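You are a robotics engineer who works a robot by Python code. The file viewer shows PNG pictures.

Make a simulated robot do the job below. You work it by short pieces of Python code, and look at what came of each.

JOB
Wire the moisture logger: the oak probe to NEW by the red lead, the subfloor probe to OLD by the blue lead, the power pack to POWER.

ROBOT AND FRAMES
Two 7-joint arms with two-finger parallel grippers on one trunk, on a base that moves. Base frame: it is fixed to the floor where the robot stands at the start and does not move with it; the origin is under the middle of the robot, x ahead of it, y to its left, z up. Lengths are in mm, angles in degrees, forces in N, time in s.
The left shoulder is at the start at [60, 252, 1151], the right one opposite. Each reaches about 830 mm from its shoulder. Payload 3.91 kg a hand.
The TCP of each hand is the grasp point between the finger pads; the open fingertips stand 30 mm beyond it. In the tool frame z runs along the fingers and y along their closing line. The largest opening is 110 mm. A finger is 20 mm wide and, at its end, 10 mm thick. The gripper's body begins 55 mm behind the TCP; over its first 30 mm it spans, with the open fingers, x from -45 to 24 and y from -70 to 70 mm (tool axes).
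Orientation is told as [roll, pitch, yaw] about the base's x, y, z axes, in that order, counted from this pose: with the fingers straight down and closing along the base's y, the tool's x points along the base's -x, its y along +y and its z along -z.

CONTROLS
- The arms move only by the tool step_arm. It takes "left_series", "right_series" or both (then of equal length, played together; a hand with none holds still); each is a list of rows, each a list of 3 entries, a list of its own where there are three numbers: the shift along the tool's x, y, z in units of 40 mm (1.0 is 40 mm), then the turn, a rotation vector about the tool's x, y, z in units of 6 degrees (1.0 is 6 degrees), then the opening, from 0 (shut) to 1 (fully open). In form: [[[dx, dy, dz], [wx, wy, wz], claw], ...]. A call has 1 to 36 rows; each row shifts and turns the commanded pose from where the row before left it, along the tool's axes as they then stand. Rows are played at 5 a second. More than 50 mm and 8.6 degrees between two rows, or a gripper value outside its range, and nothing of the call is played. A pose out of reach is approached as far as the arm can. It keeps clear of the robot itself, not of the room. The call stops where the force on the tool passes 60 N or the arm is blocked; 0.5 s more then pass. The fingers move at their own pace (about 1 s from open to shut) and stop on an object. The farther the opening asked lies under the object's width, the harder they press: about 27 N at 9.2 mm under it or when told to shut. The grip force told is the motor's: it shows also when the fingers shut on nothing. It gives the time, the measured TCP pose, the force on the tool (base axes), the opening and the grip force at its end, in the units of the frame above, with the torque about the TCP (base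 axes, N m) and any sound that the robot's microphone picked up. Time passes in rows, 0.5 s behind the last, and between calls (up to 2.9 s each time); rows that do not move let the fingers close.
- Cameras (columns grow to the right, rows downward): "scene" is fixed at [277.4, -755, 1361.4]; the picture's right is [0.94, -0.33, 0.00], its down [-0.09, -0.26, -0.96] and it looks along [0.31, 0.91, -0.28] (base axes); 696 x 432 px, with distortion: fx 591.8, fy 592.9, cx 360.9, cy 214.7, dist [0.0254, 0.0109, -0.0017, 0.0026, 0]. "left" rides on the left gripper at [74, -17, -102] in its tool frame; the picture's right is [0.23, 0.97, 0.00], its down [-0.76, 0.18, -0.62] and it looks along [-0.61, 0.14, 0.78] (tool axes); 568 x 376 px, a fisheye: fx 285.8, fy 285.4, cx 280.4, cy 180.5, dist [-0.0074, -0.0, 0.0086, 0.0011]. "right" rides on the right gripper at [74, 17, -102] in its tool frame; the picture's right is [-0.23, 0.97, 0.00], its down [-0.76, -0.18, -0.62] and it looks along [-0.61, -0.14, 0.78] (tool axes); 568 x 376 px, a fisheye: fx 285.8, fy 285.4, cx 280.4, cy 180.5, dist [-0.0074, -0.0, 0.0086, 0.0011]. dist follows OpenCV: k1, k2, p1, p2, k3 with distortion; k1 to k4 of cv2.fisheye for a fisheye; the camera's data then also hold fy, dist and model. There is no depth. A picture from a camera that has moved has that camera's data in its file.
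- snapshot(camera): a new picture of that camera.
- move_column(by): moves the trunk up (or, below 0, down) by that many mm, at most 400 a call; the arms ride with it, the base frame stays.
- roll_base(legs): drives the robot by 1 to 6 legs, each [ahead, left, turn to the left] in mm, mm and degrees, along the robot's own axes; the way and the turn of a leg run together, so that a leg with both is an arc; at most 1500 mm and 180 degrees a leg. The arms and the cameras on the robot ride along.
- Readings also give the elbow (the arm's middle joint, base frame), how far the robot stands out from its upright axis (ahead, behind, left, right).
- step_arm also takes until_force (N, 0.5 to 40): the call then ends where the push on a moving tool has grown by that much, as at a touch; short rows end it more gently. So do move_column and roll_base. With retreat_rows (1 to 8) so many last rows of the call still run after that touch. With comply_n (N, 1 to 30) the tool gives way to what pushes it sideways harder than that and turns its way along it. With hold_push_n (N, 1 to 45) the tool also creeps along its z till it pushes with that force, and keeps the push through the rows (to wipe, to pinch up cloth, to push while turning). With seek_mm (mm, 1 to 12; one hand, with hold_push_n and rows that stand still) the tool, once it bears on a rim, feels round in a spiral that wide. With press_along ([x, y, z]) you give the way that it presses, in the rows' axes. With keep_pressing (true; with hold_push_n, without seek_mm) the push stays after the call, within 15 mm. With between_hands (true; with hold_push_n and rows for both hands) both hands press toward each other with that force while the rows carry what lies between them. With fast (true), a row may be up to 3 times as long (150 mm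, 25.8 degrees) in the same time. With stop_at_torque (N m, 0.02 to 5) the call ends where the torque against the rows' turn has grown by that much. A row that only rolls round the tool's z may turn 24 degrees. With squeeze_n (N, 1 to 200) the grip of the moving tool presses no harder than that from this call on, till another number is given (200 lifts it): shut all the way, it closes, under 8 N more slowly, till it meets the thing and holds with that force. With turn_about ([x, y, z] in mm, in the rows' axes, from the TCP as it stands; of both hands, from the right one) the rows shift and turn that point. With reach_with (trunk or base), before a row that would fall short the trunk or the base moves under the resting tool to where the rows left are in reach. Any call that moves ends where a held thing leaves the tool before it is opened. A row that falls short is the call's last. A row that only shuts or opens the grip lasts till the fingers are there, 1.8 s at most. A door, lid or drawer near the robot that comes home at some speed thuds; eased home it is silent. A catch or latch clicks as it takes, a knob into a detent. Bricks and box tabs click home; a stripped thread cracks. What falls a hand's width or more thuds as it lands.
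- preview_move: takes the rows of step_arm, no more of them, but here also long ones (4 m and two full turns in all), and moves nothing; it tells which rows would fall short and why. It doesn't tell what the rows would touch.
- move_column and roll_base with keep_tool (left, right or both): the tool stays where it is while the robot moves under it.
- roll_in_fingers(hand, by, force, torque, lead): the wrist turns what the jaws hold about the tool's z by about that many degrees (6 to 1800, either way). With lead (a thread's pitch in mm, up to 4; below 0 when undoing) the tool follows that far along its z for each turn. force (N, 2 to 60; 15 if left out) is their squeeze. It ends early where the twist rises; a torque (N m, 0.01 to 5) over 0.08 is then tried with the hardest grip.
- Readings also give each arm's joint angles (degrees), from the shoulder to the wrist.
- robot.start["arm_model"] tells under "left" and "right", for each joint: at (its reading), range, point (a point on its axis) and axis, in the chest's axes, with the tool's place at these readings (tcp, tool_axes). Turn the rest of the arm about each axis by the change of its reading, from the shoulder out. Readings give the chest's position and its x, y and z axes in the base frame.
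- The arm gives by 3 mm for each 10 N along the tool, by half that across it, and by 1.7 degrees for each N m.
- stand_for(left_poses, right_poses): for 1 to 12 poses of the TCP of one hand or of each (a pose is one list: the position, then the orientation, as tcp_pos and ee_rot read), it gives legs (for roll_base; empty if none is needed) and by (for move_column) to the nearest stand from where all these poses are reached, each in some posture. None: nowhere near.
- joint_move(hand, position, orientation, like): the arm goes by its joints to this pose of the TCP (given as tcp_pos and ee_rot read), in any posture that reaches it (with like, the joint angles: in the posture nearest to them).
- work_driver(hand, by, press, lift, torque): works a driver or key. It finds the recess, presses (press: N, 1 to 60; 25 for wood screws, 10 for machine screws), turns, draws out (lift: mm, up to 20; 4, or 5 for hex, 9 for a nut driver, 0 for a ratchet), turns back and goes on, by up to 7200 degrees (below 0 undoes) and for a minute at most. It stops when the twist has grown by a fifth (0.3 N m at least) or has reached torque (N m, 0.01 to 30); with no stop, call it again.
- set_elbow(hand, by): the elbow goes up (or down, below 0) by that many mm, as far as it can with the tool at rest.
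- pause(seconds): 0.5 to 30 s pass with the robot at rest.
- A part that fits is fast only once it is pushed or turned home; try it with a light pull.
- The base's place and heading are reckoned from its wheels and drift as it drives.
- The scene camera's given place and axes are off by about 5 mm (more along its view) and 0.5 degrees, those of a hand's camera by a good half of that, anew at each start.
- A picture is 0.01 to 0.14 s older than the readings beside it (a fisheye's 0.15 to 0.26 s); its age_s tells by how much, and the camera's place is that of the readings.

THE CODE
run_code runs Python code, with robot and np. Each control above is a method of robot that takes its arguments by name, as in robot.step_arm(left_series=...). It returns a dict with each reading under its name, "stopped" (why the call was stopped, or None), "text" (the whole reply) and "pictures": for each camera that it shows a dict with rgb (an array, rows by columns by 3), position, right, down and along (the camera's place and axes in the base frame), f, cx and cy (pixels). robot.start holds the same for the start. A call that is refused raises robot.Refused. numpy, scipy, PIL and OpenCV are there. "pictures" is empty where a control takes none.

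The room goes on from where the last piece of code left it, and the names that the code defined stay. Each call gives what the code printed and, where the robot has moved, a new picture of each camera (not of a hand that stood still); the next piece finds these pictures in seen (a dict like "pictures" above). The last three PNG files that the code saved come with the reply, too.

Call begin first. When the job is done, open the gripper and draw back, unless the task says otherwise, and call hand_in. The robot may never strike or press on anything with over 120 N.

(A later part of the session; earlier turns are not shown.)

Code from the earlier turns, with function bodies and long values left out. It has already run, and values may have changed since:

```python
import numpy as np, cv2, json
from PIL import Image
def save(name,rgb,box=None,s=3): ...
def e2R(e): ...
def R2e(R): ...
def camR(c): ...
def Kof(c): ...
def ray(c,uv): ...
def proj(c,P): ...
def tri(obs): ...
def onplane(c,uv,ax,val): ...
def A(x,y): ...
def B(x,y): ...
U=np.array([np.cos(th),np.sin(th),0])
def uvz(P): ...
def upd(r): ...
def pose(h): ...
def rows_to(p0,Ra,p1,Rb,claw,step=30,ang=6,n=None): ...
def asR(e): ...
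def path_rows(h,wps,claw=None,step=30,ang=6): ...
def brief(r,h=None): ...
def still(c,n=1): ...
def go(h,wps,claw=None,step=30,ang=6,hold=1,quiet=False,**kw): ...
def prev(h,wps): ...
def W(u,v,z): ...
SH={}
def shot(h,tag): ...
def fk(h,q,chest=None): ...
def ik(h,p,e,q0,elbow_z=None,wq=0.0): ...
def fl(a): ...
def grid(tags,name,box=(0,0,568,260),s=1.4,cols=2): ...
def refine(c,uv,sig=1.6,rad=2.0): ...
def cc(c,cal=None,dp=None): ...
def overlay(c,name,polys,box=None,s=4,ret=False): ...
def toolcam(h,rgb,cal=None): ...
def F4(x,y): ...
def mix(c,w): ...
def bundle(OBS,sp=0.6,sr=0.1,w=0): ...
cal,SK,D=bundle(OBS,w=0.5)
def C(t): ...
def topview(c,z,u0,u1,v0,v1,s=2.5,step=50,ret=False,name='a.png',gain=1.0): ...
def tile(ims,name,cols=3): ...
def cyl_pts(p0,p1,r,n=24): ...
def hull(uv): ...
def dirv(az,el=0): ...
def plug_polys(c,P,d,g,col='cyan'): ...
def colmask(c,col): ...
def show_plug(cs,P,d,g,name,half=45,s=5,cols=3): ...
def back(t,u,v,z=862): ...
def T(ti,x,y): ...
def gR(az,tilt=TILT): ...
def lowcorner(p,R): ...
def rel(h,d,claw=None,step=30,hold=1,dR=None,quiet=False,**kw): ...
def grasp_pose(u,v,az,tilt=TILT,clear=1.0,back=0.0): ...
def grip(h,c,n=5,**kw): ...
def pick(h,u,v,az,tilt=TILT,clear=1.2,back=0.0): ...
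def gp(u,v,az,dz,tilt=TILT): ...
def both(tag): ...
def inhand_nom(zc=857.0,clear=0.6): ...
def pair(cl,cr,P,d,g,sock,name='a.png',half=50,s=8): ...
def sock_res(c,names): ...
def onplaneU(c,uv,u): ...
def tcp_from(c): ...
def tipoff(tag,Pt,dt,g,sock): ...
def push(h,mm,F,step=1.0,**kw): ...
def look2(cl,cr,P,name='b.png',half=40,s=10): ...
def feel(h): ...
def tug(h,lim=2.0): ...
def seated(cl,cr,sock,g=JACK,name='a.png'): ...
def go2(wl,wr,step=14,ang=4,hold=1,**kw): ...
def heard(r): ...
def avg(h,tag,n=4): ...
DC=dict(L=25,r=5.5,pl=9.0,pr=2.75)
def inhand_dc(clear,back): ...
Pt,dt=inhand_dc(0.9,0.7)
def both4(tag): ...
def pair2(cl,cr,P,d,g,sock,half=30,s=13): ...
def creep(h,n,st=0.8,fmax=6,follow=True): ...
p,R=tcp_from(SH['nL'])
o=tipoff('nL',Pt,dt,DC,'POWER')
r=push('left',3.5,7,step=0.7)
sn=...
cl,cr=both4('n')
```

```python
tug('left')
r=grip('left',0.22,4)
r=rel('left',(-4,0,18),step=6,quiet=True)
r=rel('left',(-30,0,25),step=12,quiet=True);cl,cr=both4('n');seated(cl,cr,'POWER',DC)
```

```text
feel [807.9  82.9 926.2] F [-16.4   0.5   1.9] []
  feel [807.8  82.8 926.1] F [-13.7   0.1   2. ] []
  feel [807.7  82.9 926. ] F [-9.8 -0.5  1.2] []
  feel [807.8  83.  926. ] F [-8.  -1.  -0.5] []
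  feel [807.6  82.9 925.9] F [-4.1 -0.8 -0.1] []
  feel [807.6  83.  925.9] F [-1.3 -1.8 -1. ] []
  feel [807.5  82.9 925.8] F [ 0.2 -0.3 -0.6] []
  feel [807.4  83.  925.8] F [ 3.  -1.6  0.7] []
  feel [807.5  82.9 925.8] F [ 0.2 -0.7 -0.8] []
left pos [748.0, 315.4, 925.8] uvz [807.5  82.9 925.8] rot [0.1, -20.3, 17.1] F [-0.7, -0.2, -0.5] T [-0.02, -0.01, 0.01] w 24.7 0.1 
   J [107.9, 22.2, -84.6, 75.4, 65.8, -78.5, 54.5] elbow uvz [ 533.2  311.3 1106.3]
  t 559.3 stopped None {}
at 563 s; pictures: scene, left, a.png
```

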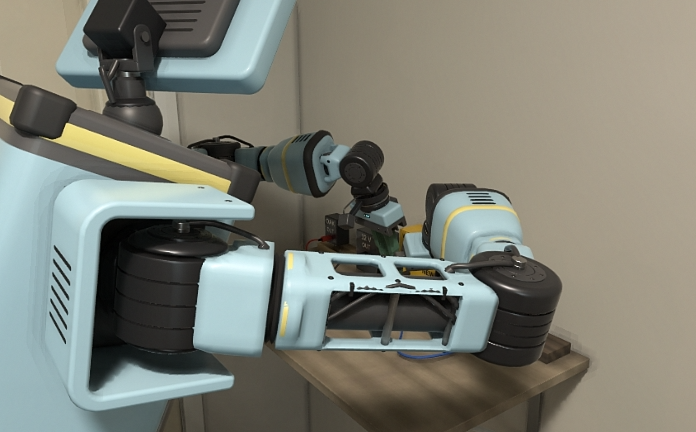

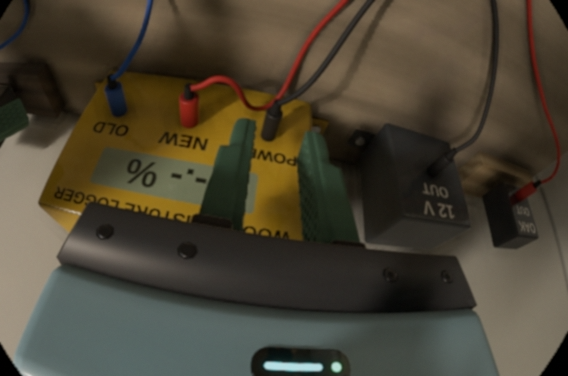

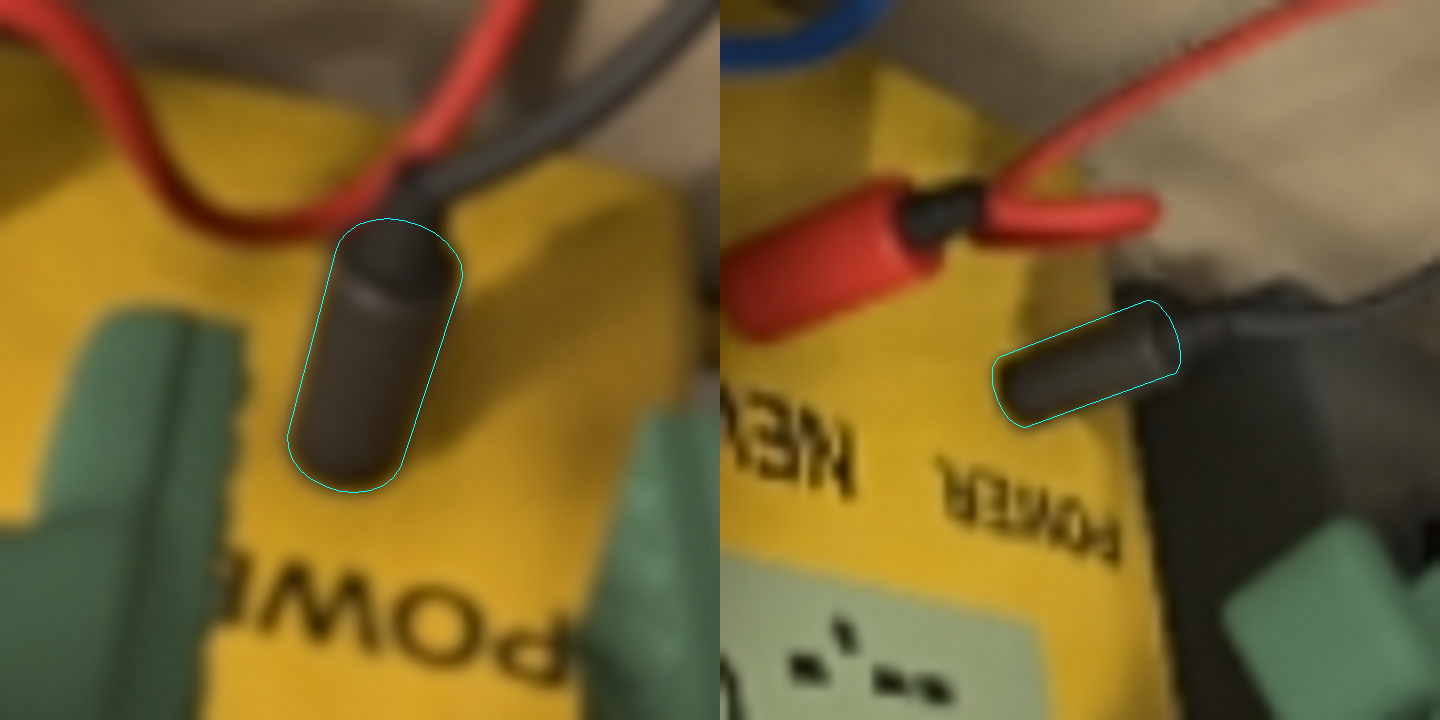

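```python
def reseat(h,v,z,claw,u=803.0):
    R=gR(0)
    p,_=pose(h);go(h,[(W(770,uvz(p)[1],max(uvz(p)[2],975)),None),(W(775,v,975),R)],claw=claw,quiet=True,step=20)
    go(h,[(W(u-2,v,950),R)],quiet=True,step=10)
    r=go(h,[(W(u,v,z),R)],step=3,hold=0,until_force=3,quiet=True)
    if r['stopped']: print('stopped',r['stopped']);feel(h);return
    r=grip(h,0.0,4);f=feel(h)
    if abs(f[1])>3: rel(h,(0,float(np.clip(f[1]*0.15,-1,1)),0),step=2,hold=0,quiet=True);f=feel(h)
    shot(h,'r0')
    r=push(h,2.0,9,step=0.7);f=feel(h)
    sn,f=creep(h,9,st=0.9,fmax=15.5)
    for i in range(6):
        if f[0]>-3: break
        rel(h,(float(np.clip(f[0]*0.22,-2,-0.5)),0,0),step=2,hold=0,quiet=True);f=feel(h)
    shot(h,'r1')
    grip(h,claw,4);rel(h,(-4,0,18),step=6,quiet=True);rel(h,(-30,0,25),step=12,quiet=True)
    for t in ('r0','r1'): print(t,uvz(tcp_from(SH[t])[0]))
    ims=[overlay(SH[t],None,[],(190,70,380,240),4,ret=True) for t in ('r0','r1')];tile([Image.fromarray(np.clip(np.array(i)*1.6,0,255).astype(np.uint8)) for i in ims],'a.png',2)
reseat('left',233.0,925.5,0.19)
```

```text
left pos [698.6, 458.2, 925.8] uvz [802.  233.9 925.8] rot [0.1, -20.0, 17.2] F [-1.2, 1.8, -0.2] T [0.06, 0.02, 0.09] w 10.4 27.0 
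   J [106.3, 40.7, -82.5, 81.1, 69.6, -75.1, 41.7] elbow uvz [ 484.1  404.2 1106.8]
  t 569.6 stopped None {}
  feel [802.  233.9 925.8] F [-0.8  2.5  0.6] []
u,v,z [802.2 234.  926. ] F uvz [-5.2  2.1  1. ] T [0.01, 0.15, 0.09] w 10.4 |  []
  feel [802.3 234.  926. ] F [-4.8  0.7 -0.1] []
  feel [802.3 233.8 926. ] F [-6.8  2.5  0.2] []
  feel [802.4 234.  926.1] F [-8.2  0.9  0.1] []
  feel [802.5 233.9 926.1] F [-10.7   2.3   0.5] []
  feel [802.6 234.  926.2] F [-13.9   1.5   1.7] []
  feel [803.1 232.2 926.6] F [-15.    0.1  -0.3] []
  feel [803.1 232.2 926.7] F [-17.8   0.9  -1.1] []
  feel [803.1 232.2 926.5] F [-16.2   0.9   1. ] []
  feel [803.  232.3 926.5] F [-11.5   0.5   0.3] []
  feel [802.8 232.2 926.4] F [-5.   1.5 -0.4] []
  feel [802.8 232.2 926.3] F [-2.9  0.9  0.2] []
left pos [700.8, 457.9, 927.3] uvz [804.1 233.  927.3] rot [-0.2, -20.0, 17.0] F [1.3, 0.7, 0.3] T [0.0, -0.04, -0.02] w 21.3 0.0 
   J [106.2, 40.7, -82.1, 80.8, 69.8, -75.0, 41.0] elbow uvz [ 483.1  404.  1106.5]
  t 587.7 stopped None {}
r0 [802.8 233.5 927. ]
r1 [802.9 233.3 927.1]
at 590 s; pictures: scene, left, a.png
```

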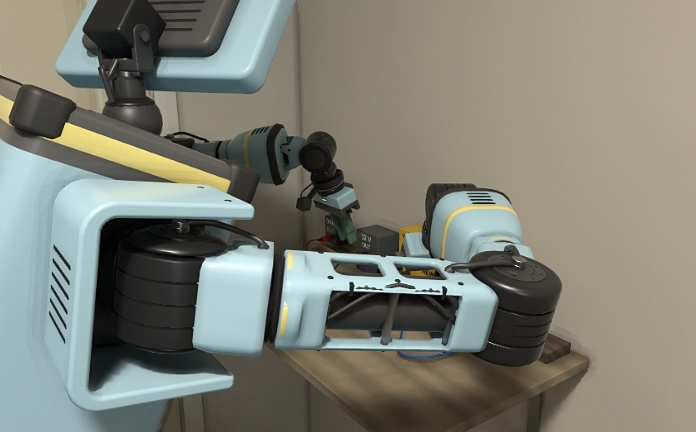

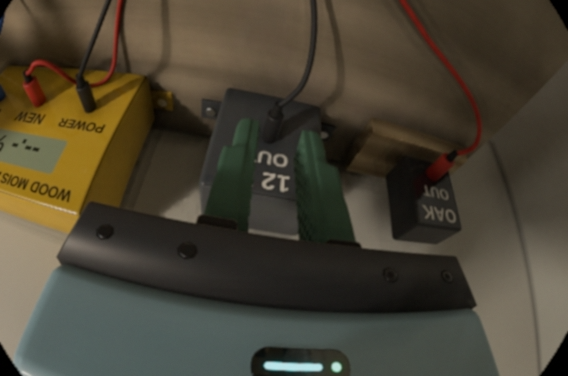

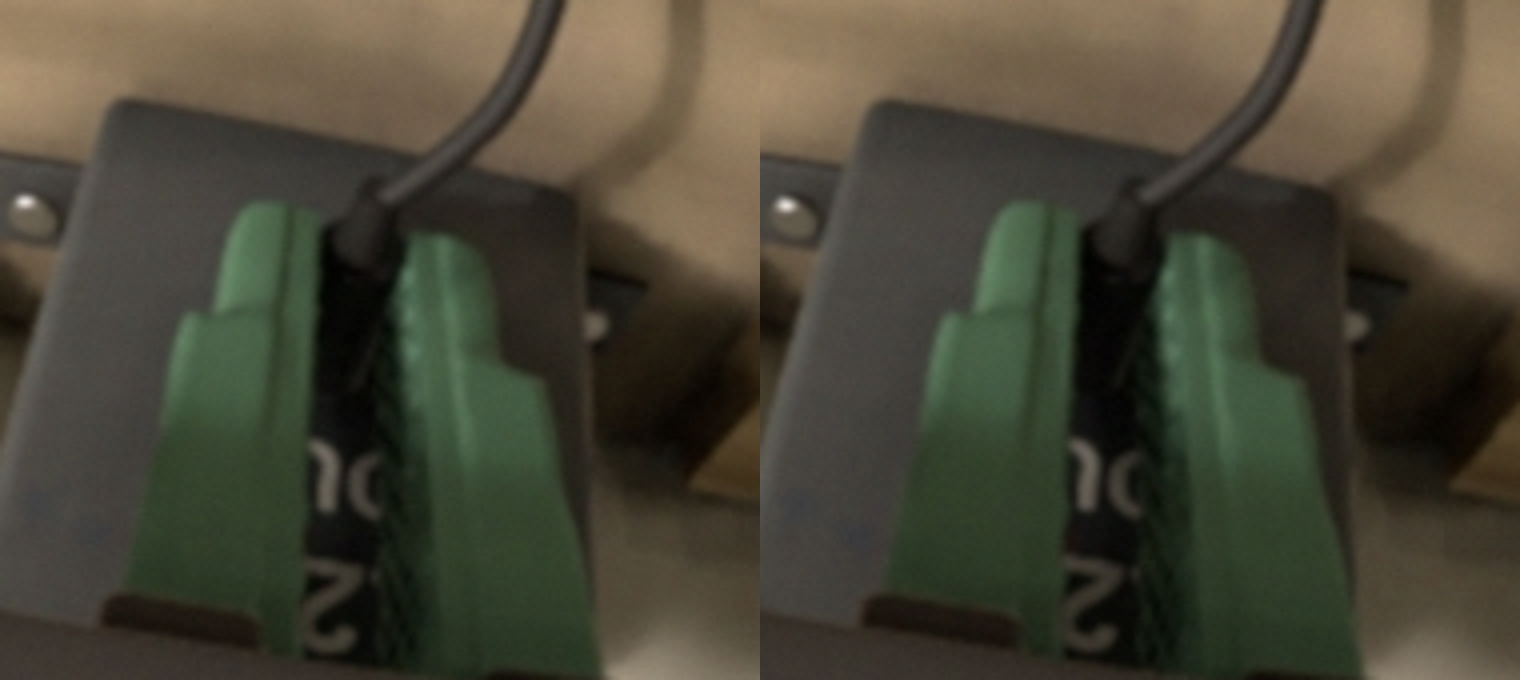

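```python
r=go('right',[(W(720,-130,1000),gR(45,25)),(W(740,-212,990),gR(0))],claw=0.21,quiet=True)
print('SUB');reseat('right',-212.0,925.0,0.21,u=804)
import shutil;shutil.copy('a.png','b.png')
print('OAK');reseat('left',382.9,925.0,0.21,u=804)
```

```text
SUB
right pos [829.9, 32.3, 923.8] uvz [ 803.1 -211.8  923.8] rot [0.0, -20.3, 17.5] F [-0.9, 0.6, -0.3] T [0.02, -0.03, -0.03] w 12.8 26.8 
   J [107.8, 29.3, -85.4, 79.6, 67.4, -76.4, 51.6] elbow uvz [ 518.7 -429.1 1107.4]
  t 598.8 stopped None {}
  feel [ 803.1 -211.8  923.8] F [0.  1.9 0. ] []
u,v,z [ 803.2 -211.8  924. ] F uvz [-5.9  1.7 -0.8] T [0.02, 0.08, 0.0] w 12.8 |  []
  feel [ 803.3 -211.8  924.1] F [-6.   0.3 -0.6] []
  feel [ 803.4 -211.7  924.2] F [-9.4 -0.  -0.6] []
  feel [ 803.4 -211.7  924.2] F [-9.7  1.1  0.6] []
  feel [ 804.  -212.8  924.5] F [-11.6   0.2  -0.1] []
  feel [ 804.1 -212.7  924.5] F [-16.2   0.4   0.7] []
  feel [ 804.1 -212.7  924.4] F [-8.5 -0.3  0.2] []
  feel [ 804.  -212.6  924.3] F [-4.8 -0.2 -0.4] []
  feel [ 803.9 -212.7  924.2] F [-2.4  1.8  0.6] []
right pos [832.1, 31.5, 923.2] uvz [ 805.  -213.2  923.2] rot [0.1, -19.9, 17.5] F [-0.6, 0.1, -0.1] T [-0.01, 0.0, 0.02] w 22.8 0.1 
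   J [107.7, 29.1, -85.1, 78.9, 67.7, -76.7, 51.0] elbow uvz [ 516.9 -429.1 1105.8]
  t 612.9 stopped None {}
r0 [ 803.4 -212.4  923.7]
r1 [ 804.7 -212.7  924.3]
OAK
left pos [655.3, 601.5, 924.8] uvz [802.5 383.6 924.8] rot [-0.2, -19.8, 17.0] F [-1.1, -1.5, -0.3] T [-0.07, 0.04, -0.06] w 12.1 26.9 
   J [106.2, 52.2, -82.2, 71.5, 78.0, -69.6, 20.0] elbow uvz [ 437.9  454.4 1116.4]
  t 622.5 stopped None {}
  feel [802.5 383.6 924.8] F [-0.9 -1.5 -0.4] []
u,v,z [802.7 383.7 925. ] F uvz [-6.7 -2.7  0.2] T [-0.07, 0.1, -0.09] w 12.1 |  []
  feel [802.7 383.6 925.1] F [-7.3 -2.3  0.3] []
  feel [802.7 383.6 925.1] F [-7.5 -1.5  0.4] []
  feel [802.8 383.6 925.2] F [-10.9  -2.    0.7] []
  feel [802.5 382.9 924.5] F [-12.8  -0.8   0.1] []
  feel [802.5 382.9 924.5] F [-13.8  -3.1   1.4] []
  feel [802.6 382.9 924.6] F [-15.5  -2.1   1.3] []
  feel [802.6 382.8 924.6] F [-17.6  -1.9   0.2] []
  feel [802.6 382.7 924.6] F [-13.3   0.5   0.7] []
  feel [802.5 382.7 924.4] F [-8.1 -1.   0.5] []
  feel [802.3 382.6 924.2] F [-6.1 -0.1  0.9] []
  feel [802.3 382.5 924.1] F [-1.7  0.7  0.2] []
left pos [658.3, 600.6, 924.5] uvz [805.1 381.9 924.5] rot [-0.2, -19.7, 17.1] F [-0.1, 0.4, 0.1] T [-0.01, 0.0, 0.01] w 23.4 0.1 
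   J [106.1, 51.9, -82.0, 71.3, 77.7, -69.9, 20.3] elbow uvz [ 440.8  454.2 1115.1]
  t 640.7 stopped None {}
r0 [802.5 383.8 925.2]
r1 [803.6 383.3 925.3]
at 643 s; pictures: scene, right, left, b.png, a.png
```

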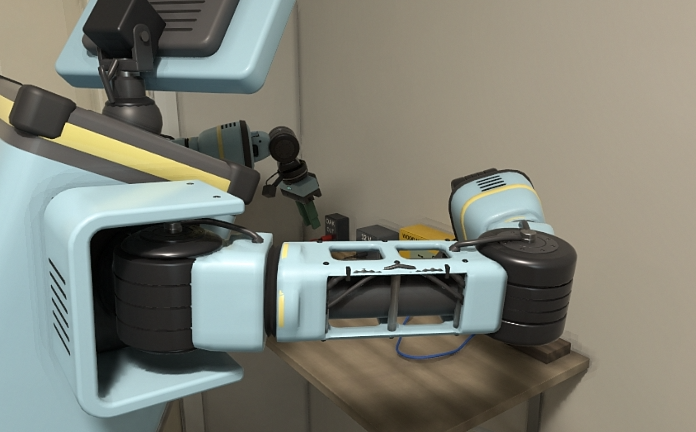

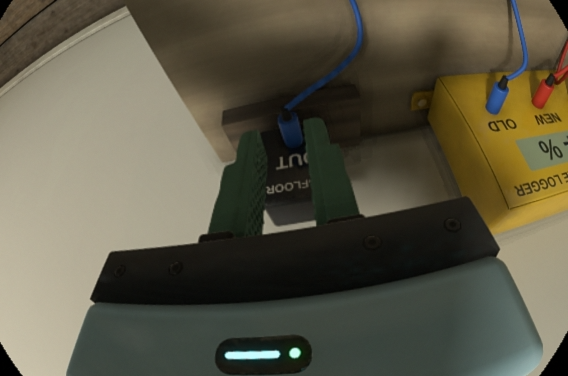

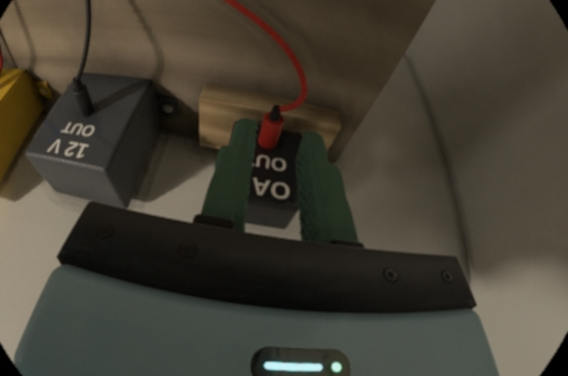

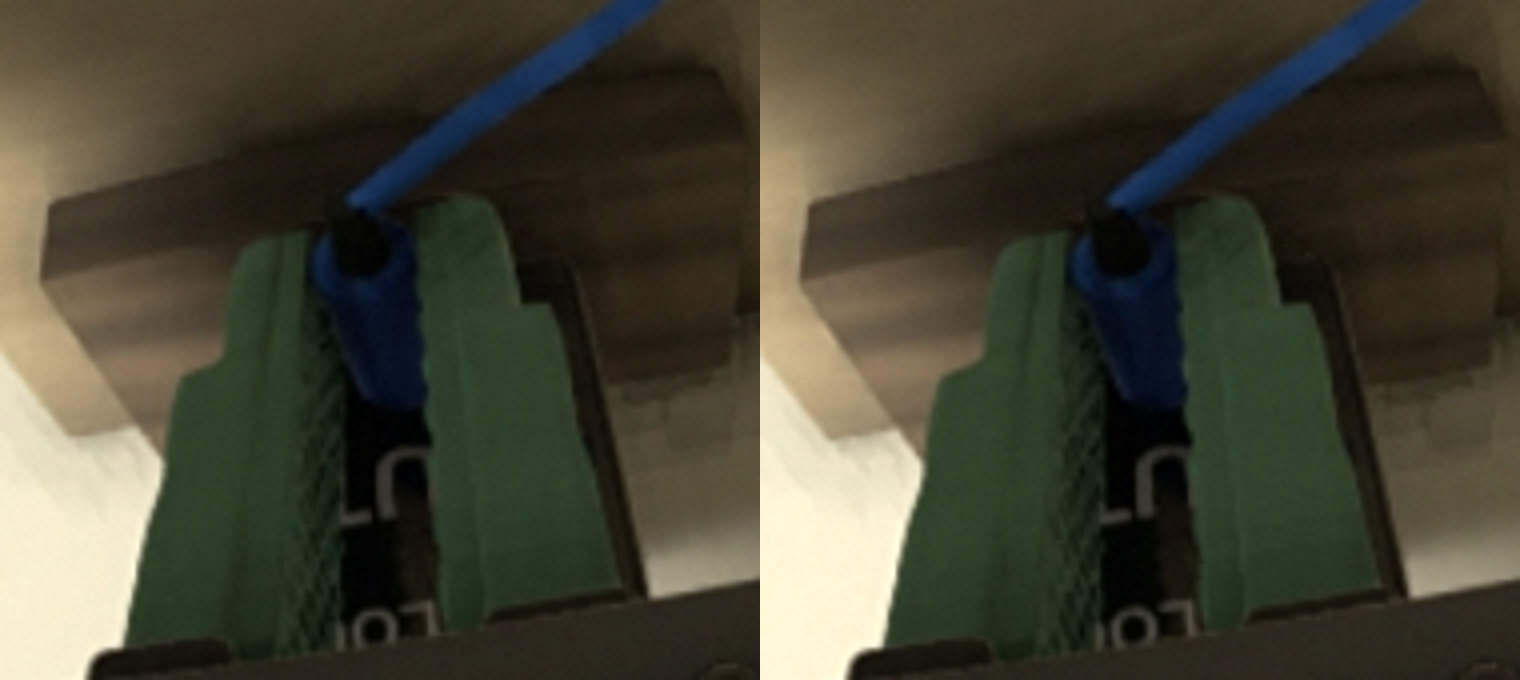

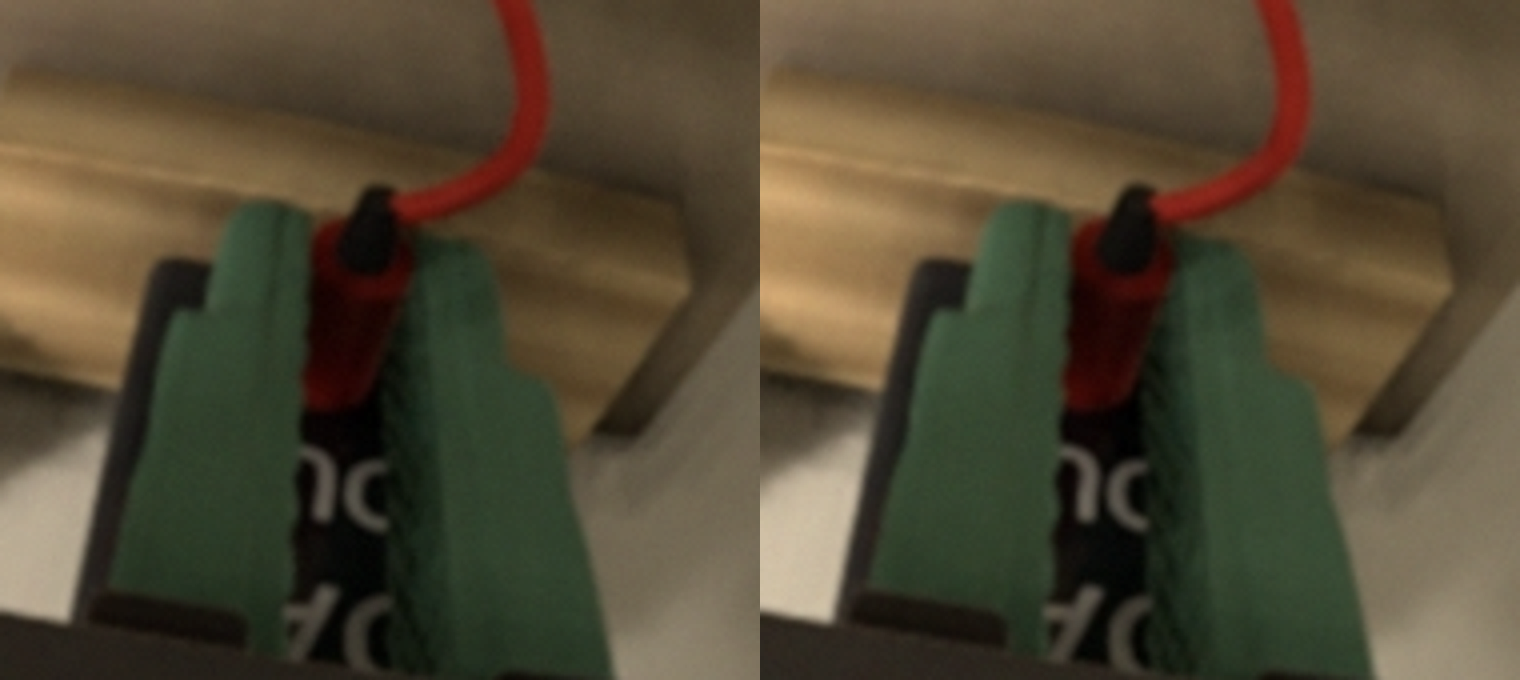

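```python
r=go('right',[(W(740,-240,1020),gR(0,20)),(W(640,-300,1060),gR(20,20))],claw=1.0,quiet=True)
print('NEW');reseat('left',23.4,925.0,0.20,u=805)
shutil.copy('a.png','b.png')
print('OLD');reseat('left',-36.8,925.0,0.20,u=805)
```

```text
NEW
left pos [763.4, 257.9, 925.5] uvz [805.4  23.4 925.5] rot [0.0, -20.2, 17.2] F [-0.7, 0.1, -0.4] T [0.06, 0.02, -0.01] w 12.6 26.8 
   J [108.1, 13.5, -85.2, 69.7, 65.0, -79.0, 57.5] elbow uvz [ 543.9  260.9 1105.4]
  t 654.6 stopped None {}
  feel [805.4  23.4 925.5] F [-0.1  0.9 -0.1] []
u,v,z [805.6  23.4 925.7] F uvz [-4.9  1.6 -0.7] T [0.04, 0.1, 0.03] w 12.6 |  []
  feel [805.6  23.4 925.7] F [-6.6  2.3  0.1] []
  feel [805.8  23.4 925.8] F [-8.1  1.9 -0.2] []
  feel [805.8  23.4 925.8] F [-8.8  1.9  0.1] []
  feel [805.7  23.3 925.9] F [-11.    2.2  -0.5] []
  feel [805.9  23.4 926. ] F [-15.2   3.2   1.7] []
  feel [806.   21.8 925.8] F [-16.2   2.3   0.3] []
  feel [806.   21.8 925.7] F [-10.9   2.5  -0.4] []
  feel [805.8  21.9 925.5] F [-6.7  0.5  0.2] []
  feel [805.8  21.9 925.4] F [-3.   1.3  0.2] []
  feel [805.7  22.  925.3] F [-1.7 -1.1 -0.3] []
left pos [764.0, 256.7, 925.3] uvz [805.7  22.1 925.3] rot [-0.2, -20.1, 17.0] F [-1.0, 0.5, 0.4] T [-0.02, -0.01, 0.01] w 21.7 0.2 
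   J [107.9, 13.6, -84.9, 69.7, 65.0, -79.1, 57.2] elbow uvz [ 543.9  260.8 1105.8]
  t 671.6 stopped None {}
r0 [805.7  23.9 926. ]
r1 [806.   22.6 925.8]
OLD
left pos [780.2, 198.3, 924.3] uvz [804.1 -38.5 924.3] rot [0.2, -19.9, 16.7] F [0.3, 1.2, -0.9] T [0.04, 0.01, 0.02] w 12.7 27.3 
   J [108.6, 3.6, -85.6, 60.5, 65.1, -79.3, 57.9] elbow uvz [ 546.5  204.  1107.8]
  t 680.2 stopped None {}
  feel [804.1 -38.5 924.3] F [-0.7  1.1 -0.1] []
u,v,z [804.2 -38.6 924.4] F uvz [-5.4  3.3  0.3] T [0.06, 0.1, 0.12] w 12.7 |  []
  feel [804.2 -38.6 924.4] F [-4.2  4.2 -0.3] []
  feel [804.3 -38.5 924.5] F [-6.5  2.6  0.2] []
  feel [804.3 -38.7 924.6] F [-7.2  4.4  0.3] []
  feel [804.4 -38.6 924.6] F [-9.1  2.8 -0.4] []
  feel [804.4 -38.6 924.7] F [-11.6   4.4   0.4] []
  feel [806.6 -37.6 926.5] F [-14.5   3.4   0.8] []
  feel [806.6 -37.5 926.5] F [-15.4   3.3   0.4] []
  feel [806.6 -37.5 926.6] F [-19.6   3.9   0.6] []
  feel [806.5 -37.3 926.4] F [-13.1   2.1   0.2] []
  feel [806.4 -37.3 926.3] F [-10.1   1.7   0.2] []
  feel [806.3 -37.3 926.1] F [-3.5 -0.6  0.8] []
  feel [806.2 -37.2 926.1] F [-4.2 -0.5  0.5] []
  feel [806.3 -37.2 926. ] F [-2.5 -0.6  1. ] []
left pos [781.7, 201.4, 927.3] uvz [806.4 -35.9 927.3] rot [0.4, -19.8, 17.0] F [-0.4, 0.4, 0.1] T [0.0, -0.02, 0.0] w 21.7 0.0 
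   J [108.5, 3.6, -85.4, 60.3, 64.8, -79.5, 57.9] elbow uvz [ 547.3  200.2 1108.2]
  t 701.8 stopped None {}
r0 [804.5 -37.6 925.3]
r1 [805.9 -36.2 926.5]
at 704 s; pictures: scene, right, left, b.png, a.png
```

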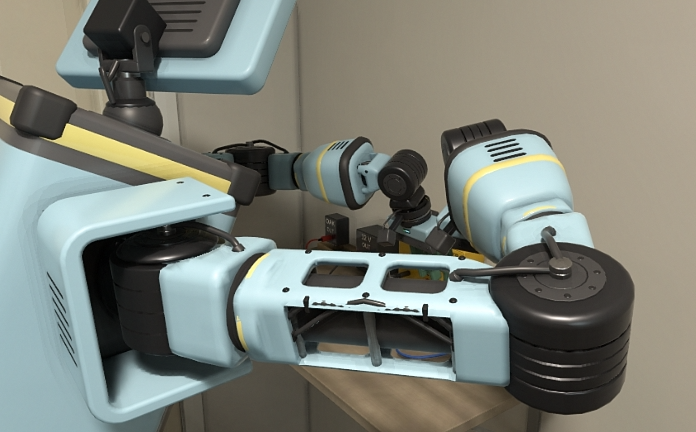

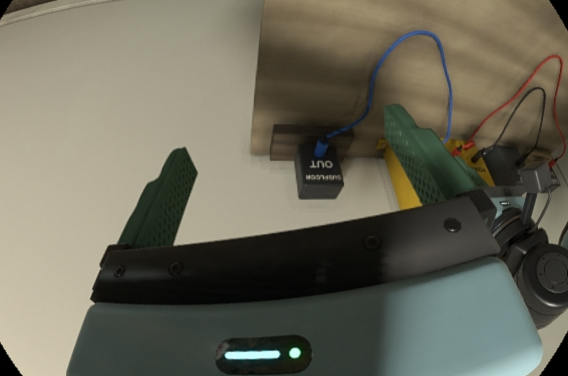

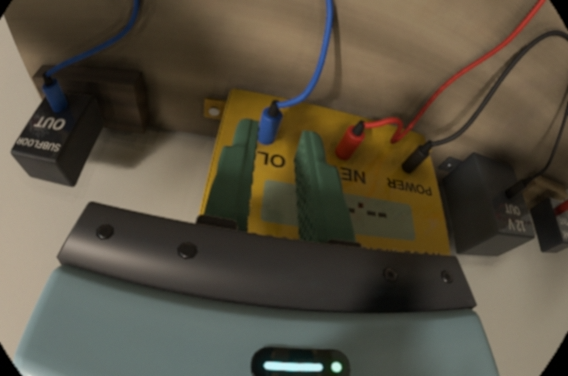

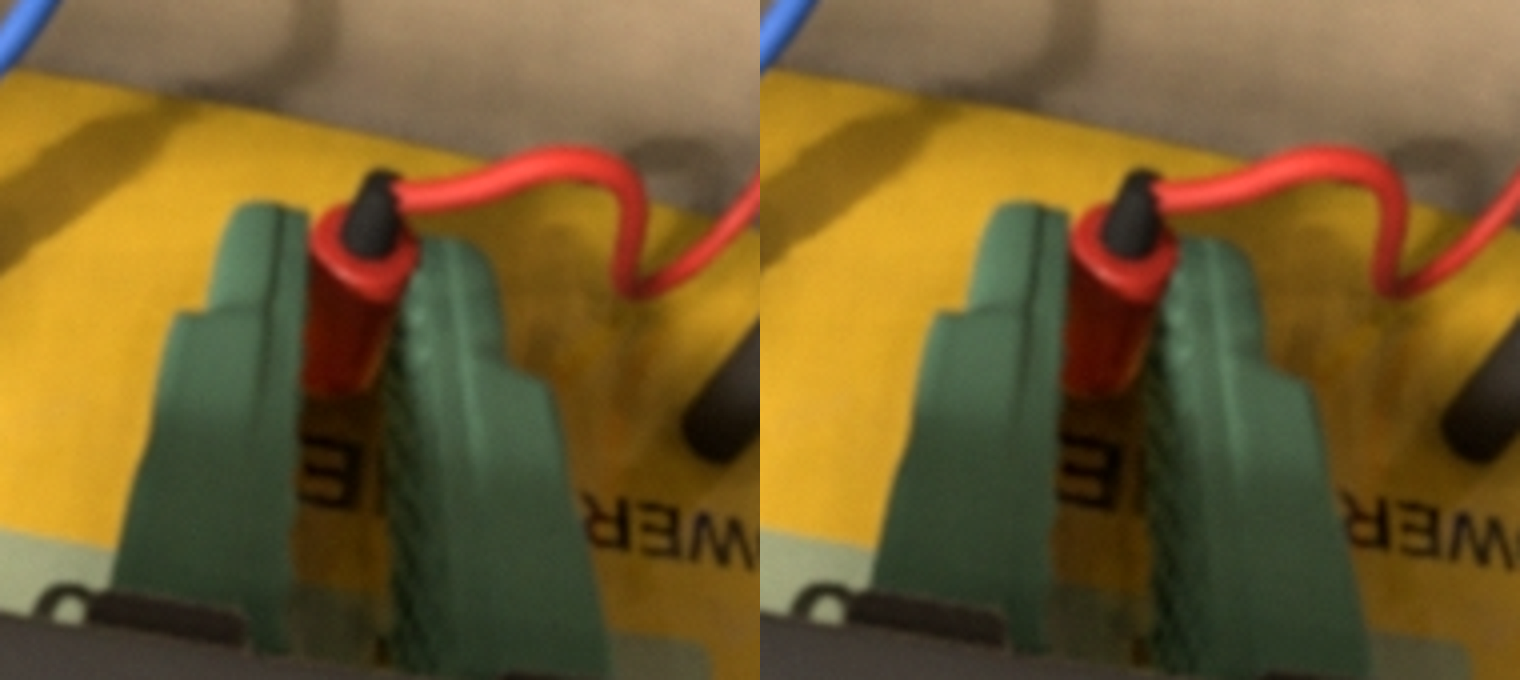

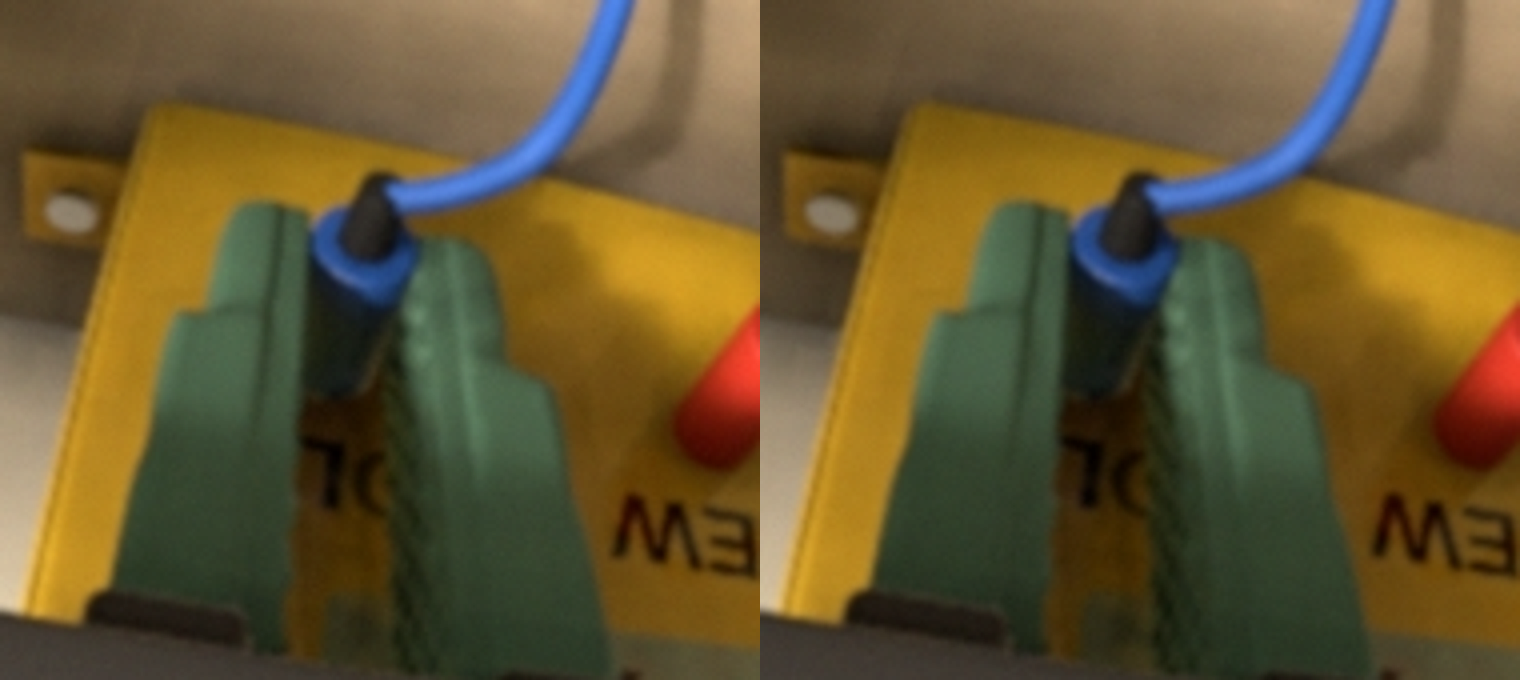

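```python
r=go('left',[(W(735,-20,1020),gR(0,20))],quiet=True)
r=go('left',[(W(620,130,1090),gR(0,12))],claw=1.0,hold=3,quiet=True)
r=go('right',[(W(600,-230,1110),gR(15,15))],claw=1.0,hold=2,quiet=True)
r=upd(robot.pause(seconds=5));brief(r);print(heard(r))
avg('left','fL');avg('right','fR')
for t,n in (('fL','a.png'),('fR','b.png')):
    im=Image.fromarray(np.clip(SH[t]['rgb']*1.25,0,255).astype(np.uint8)).crop((0,0,568,260)).rotate(180);im.resize((1562,715),Image.BICUBIC).save(n)
```

```text
left pos [552.2, 306.0, 1090.0] uvz [ 617.5  131.2 1090. ] rot [-0.4, -12.0, 17.5] F [0.3, -0.7, -0.7] T [0.02, 0.01, -0.01] w 109.6 0.0 
   J [121.2, 41.6, -75.8, 115.4, 90.6, -101.1, 73.7] elbow uvz [ 478.3  409.4 1193.4]
right pos [641.3, -43.3, 1109.1] uvz [ 600.6 -228.9 1109.1] rot [0.1, -14.9, 31.8] F [0.1, -0.9, 0.1] T [-0.01, 0.01, -0.02] w 110.4 0.0 
   J [123.7, 47.7, -74.3, 120.4, 93.8, -98.2, 58.5] elbow uvz [ 452.3 -520.5 1202.6]
  t 713.9 stopped None {}
[]
at 714 s; pictures: scene, right, left, a.png, b.png
```

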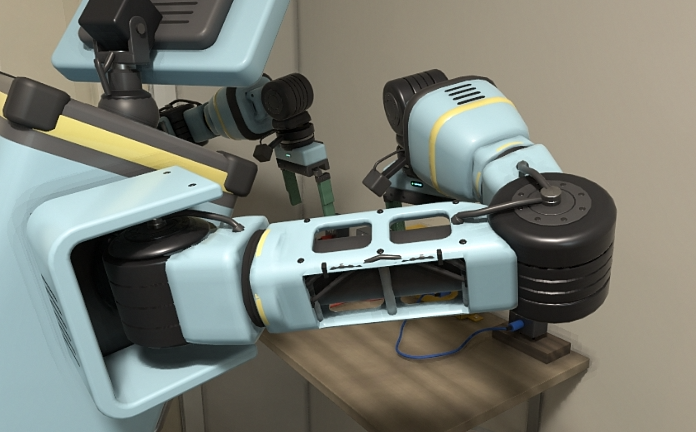

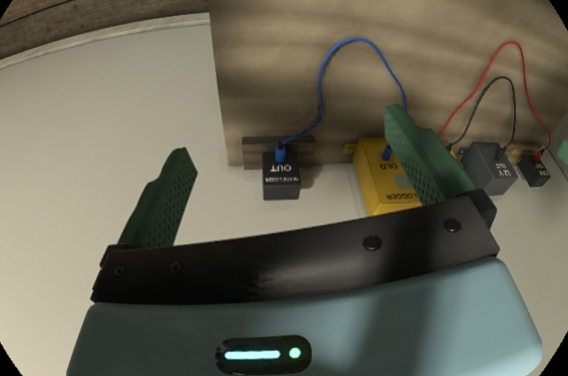

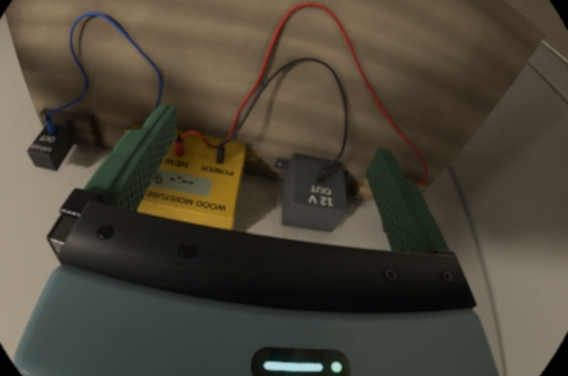

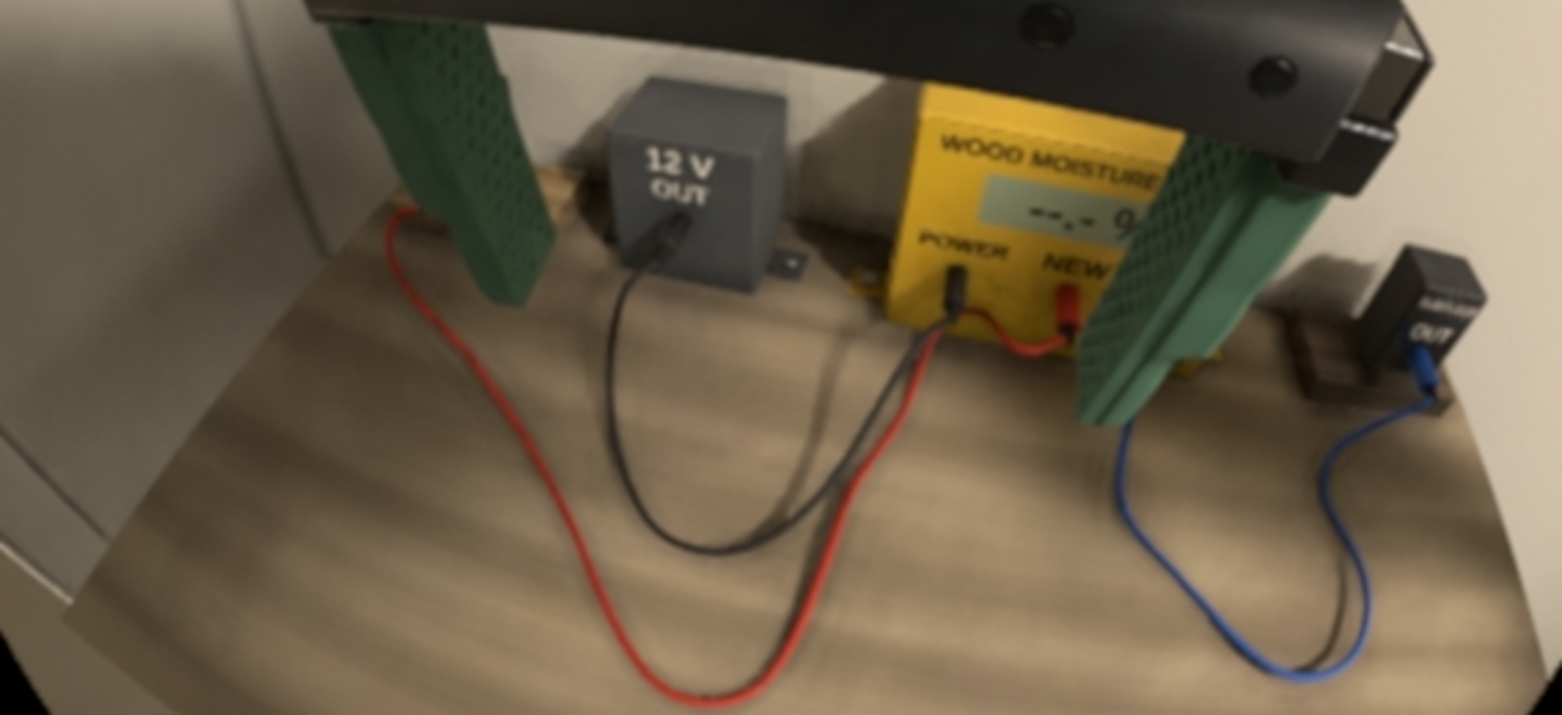

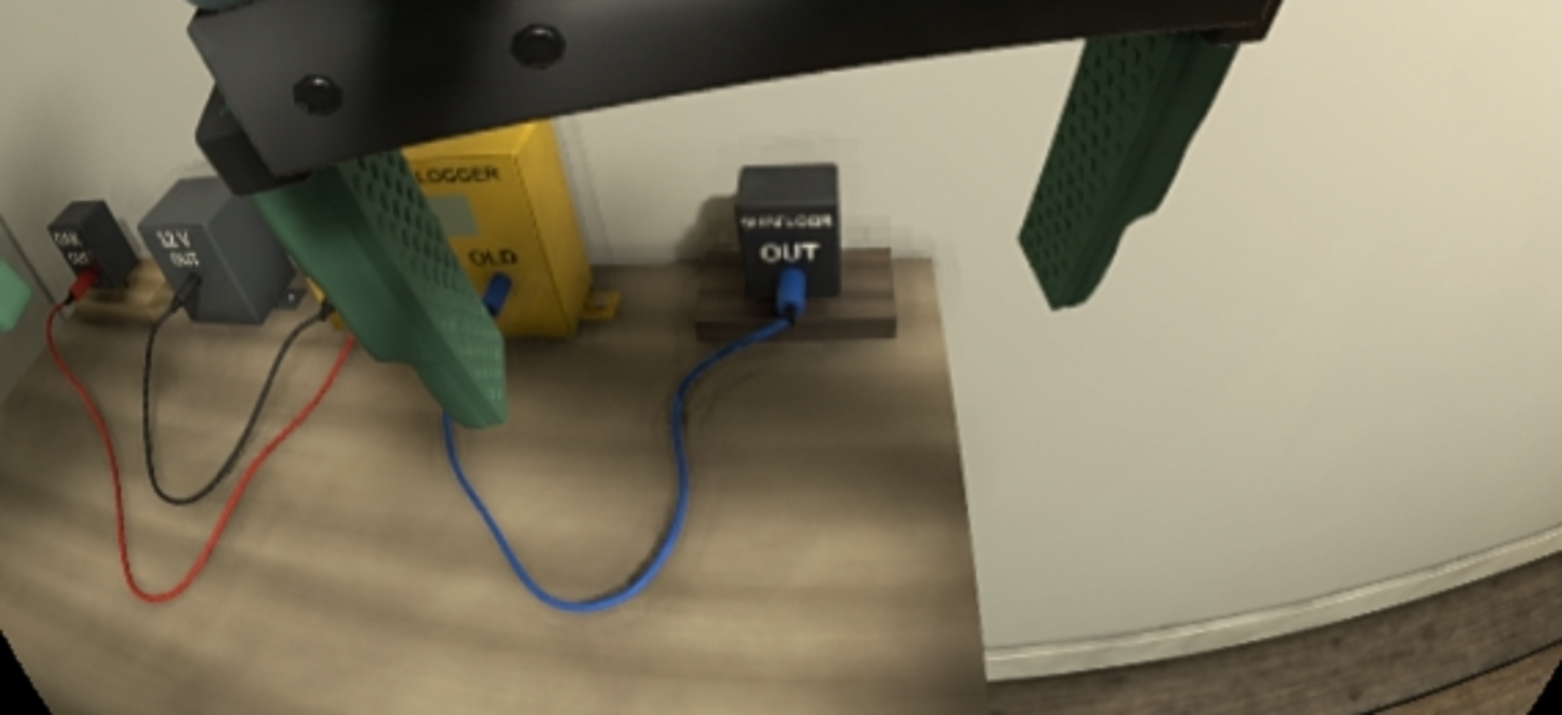

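Request:
hand_in()

```text
Handed in.
```

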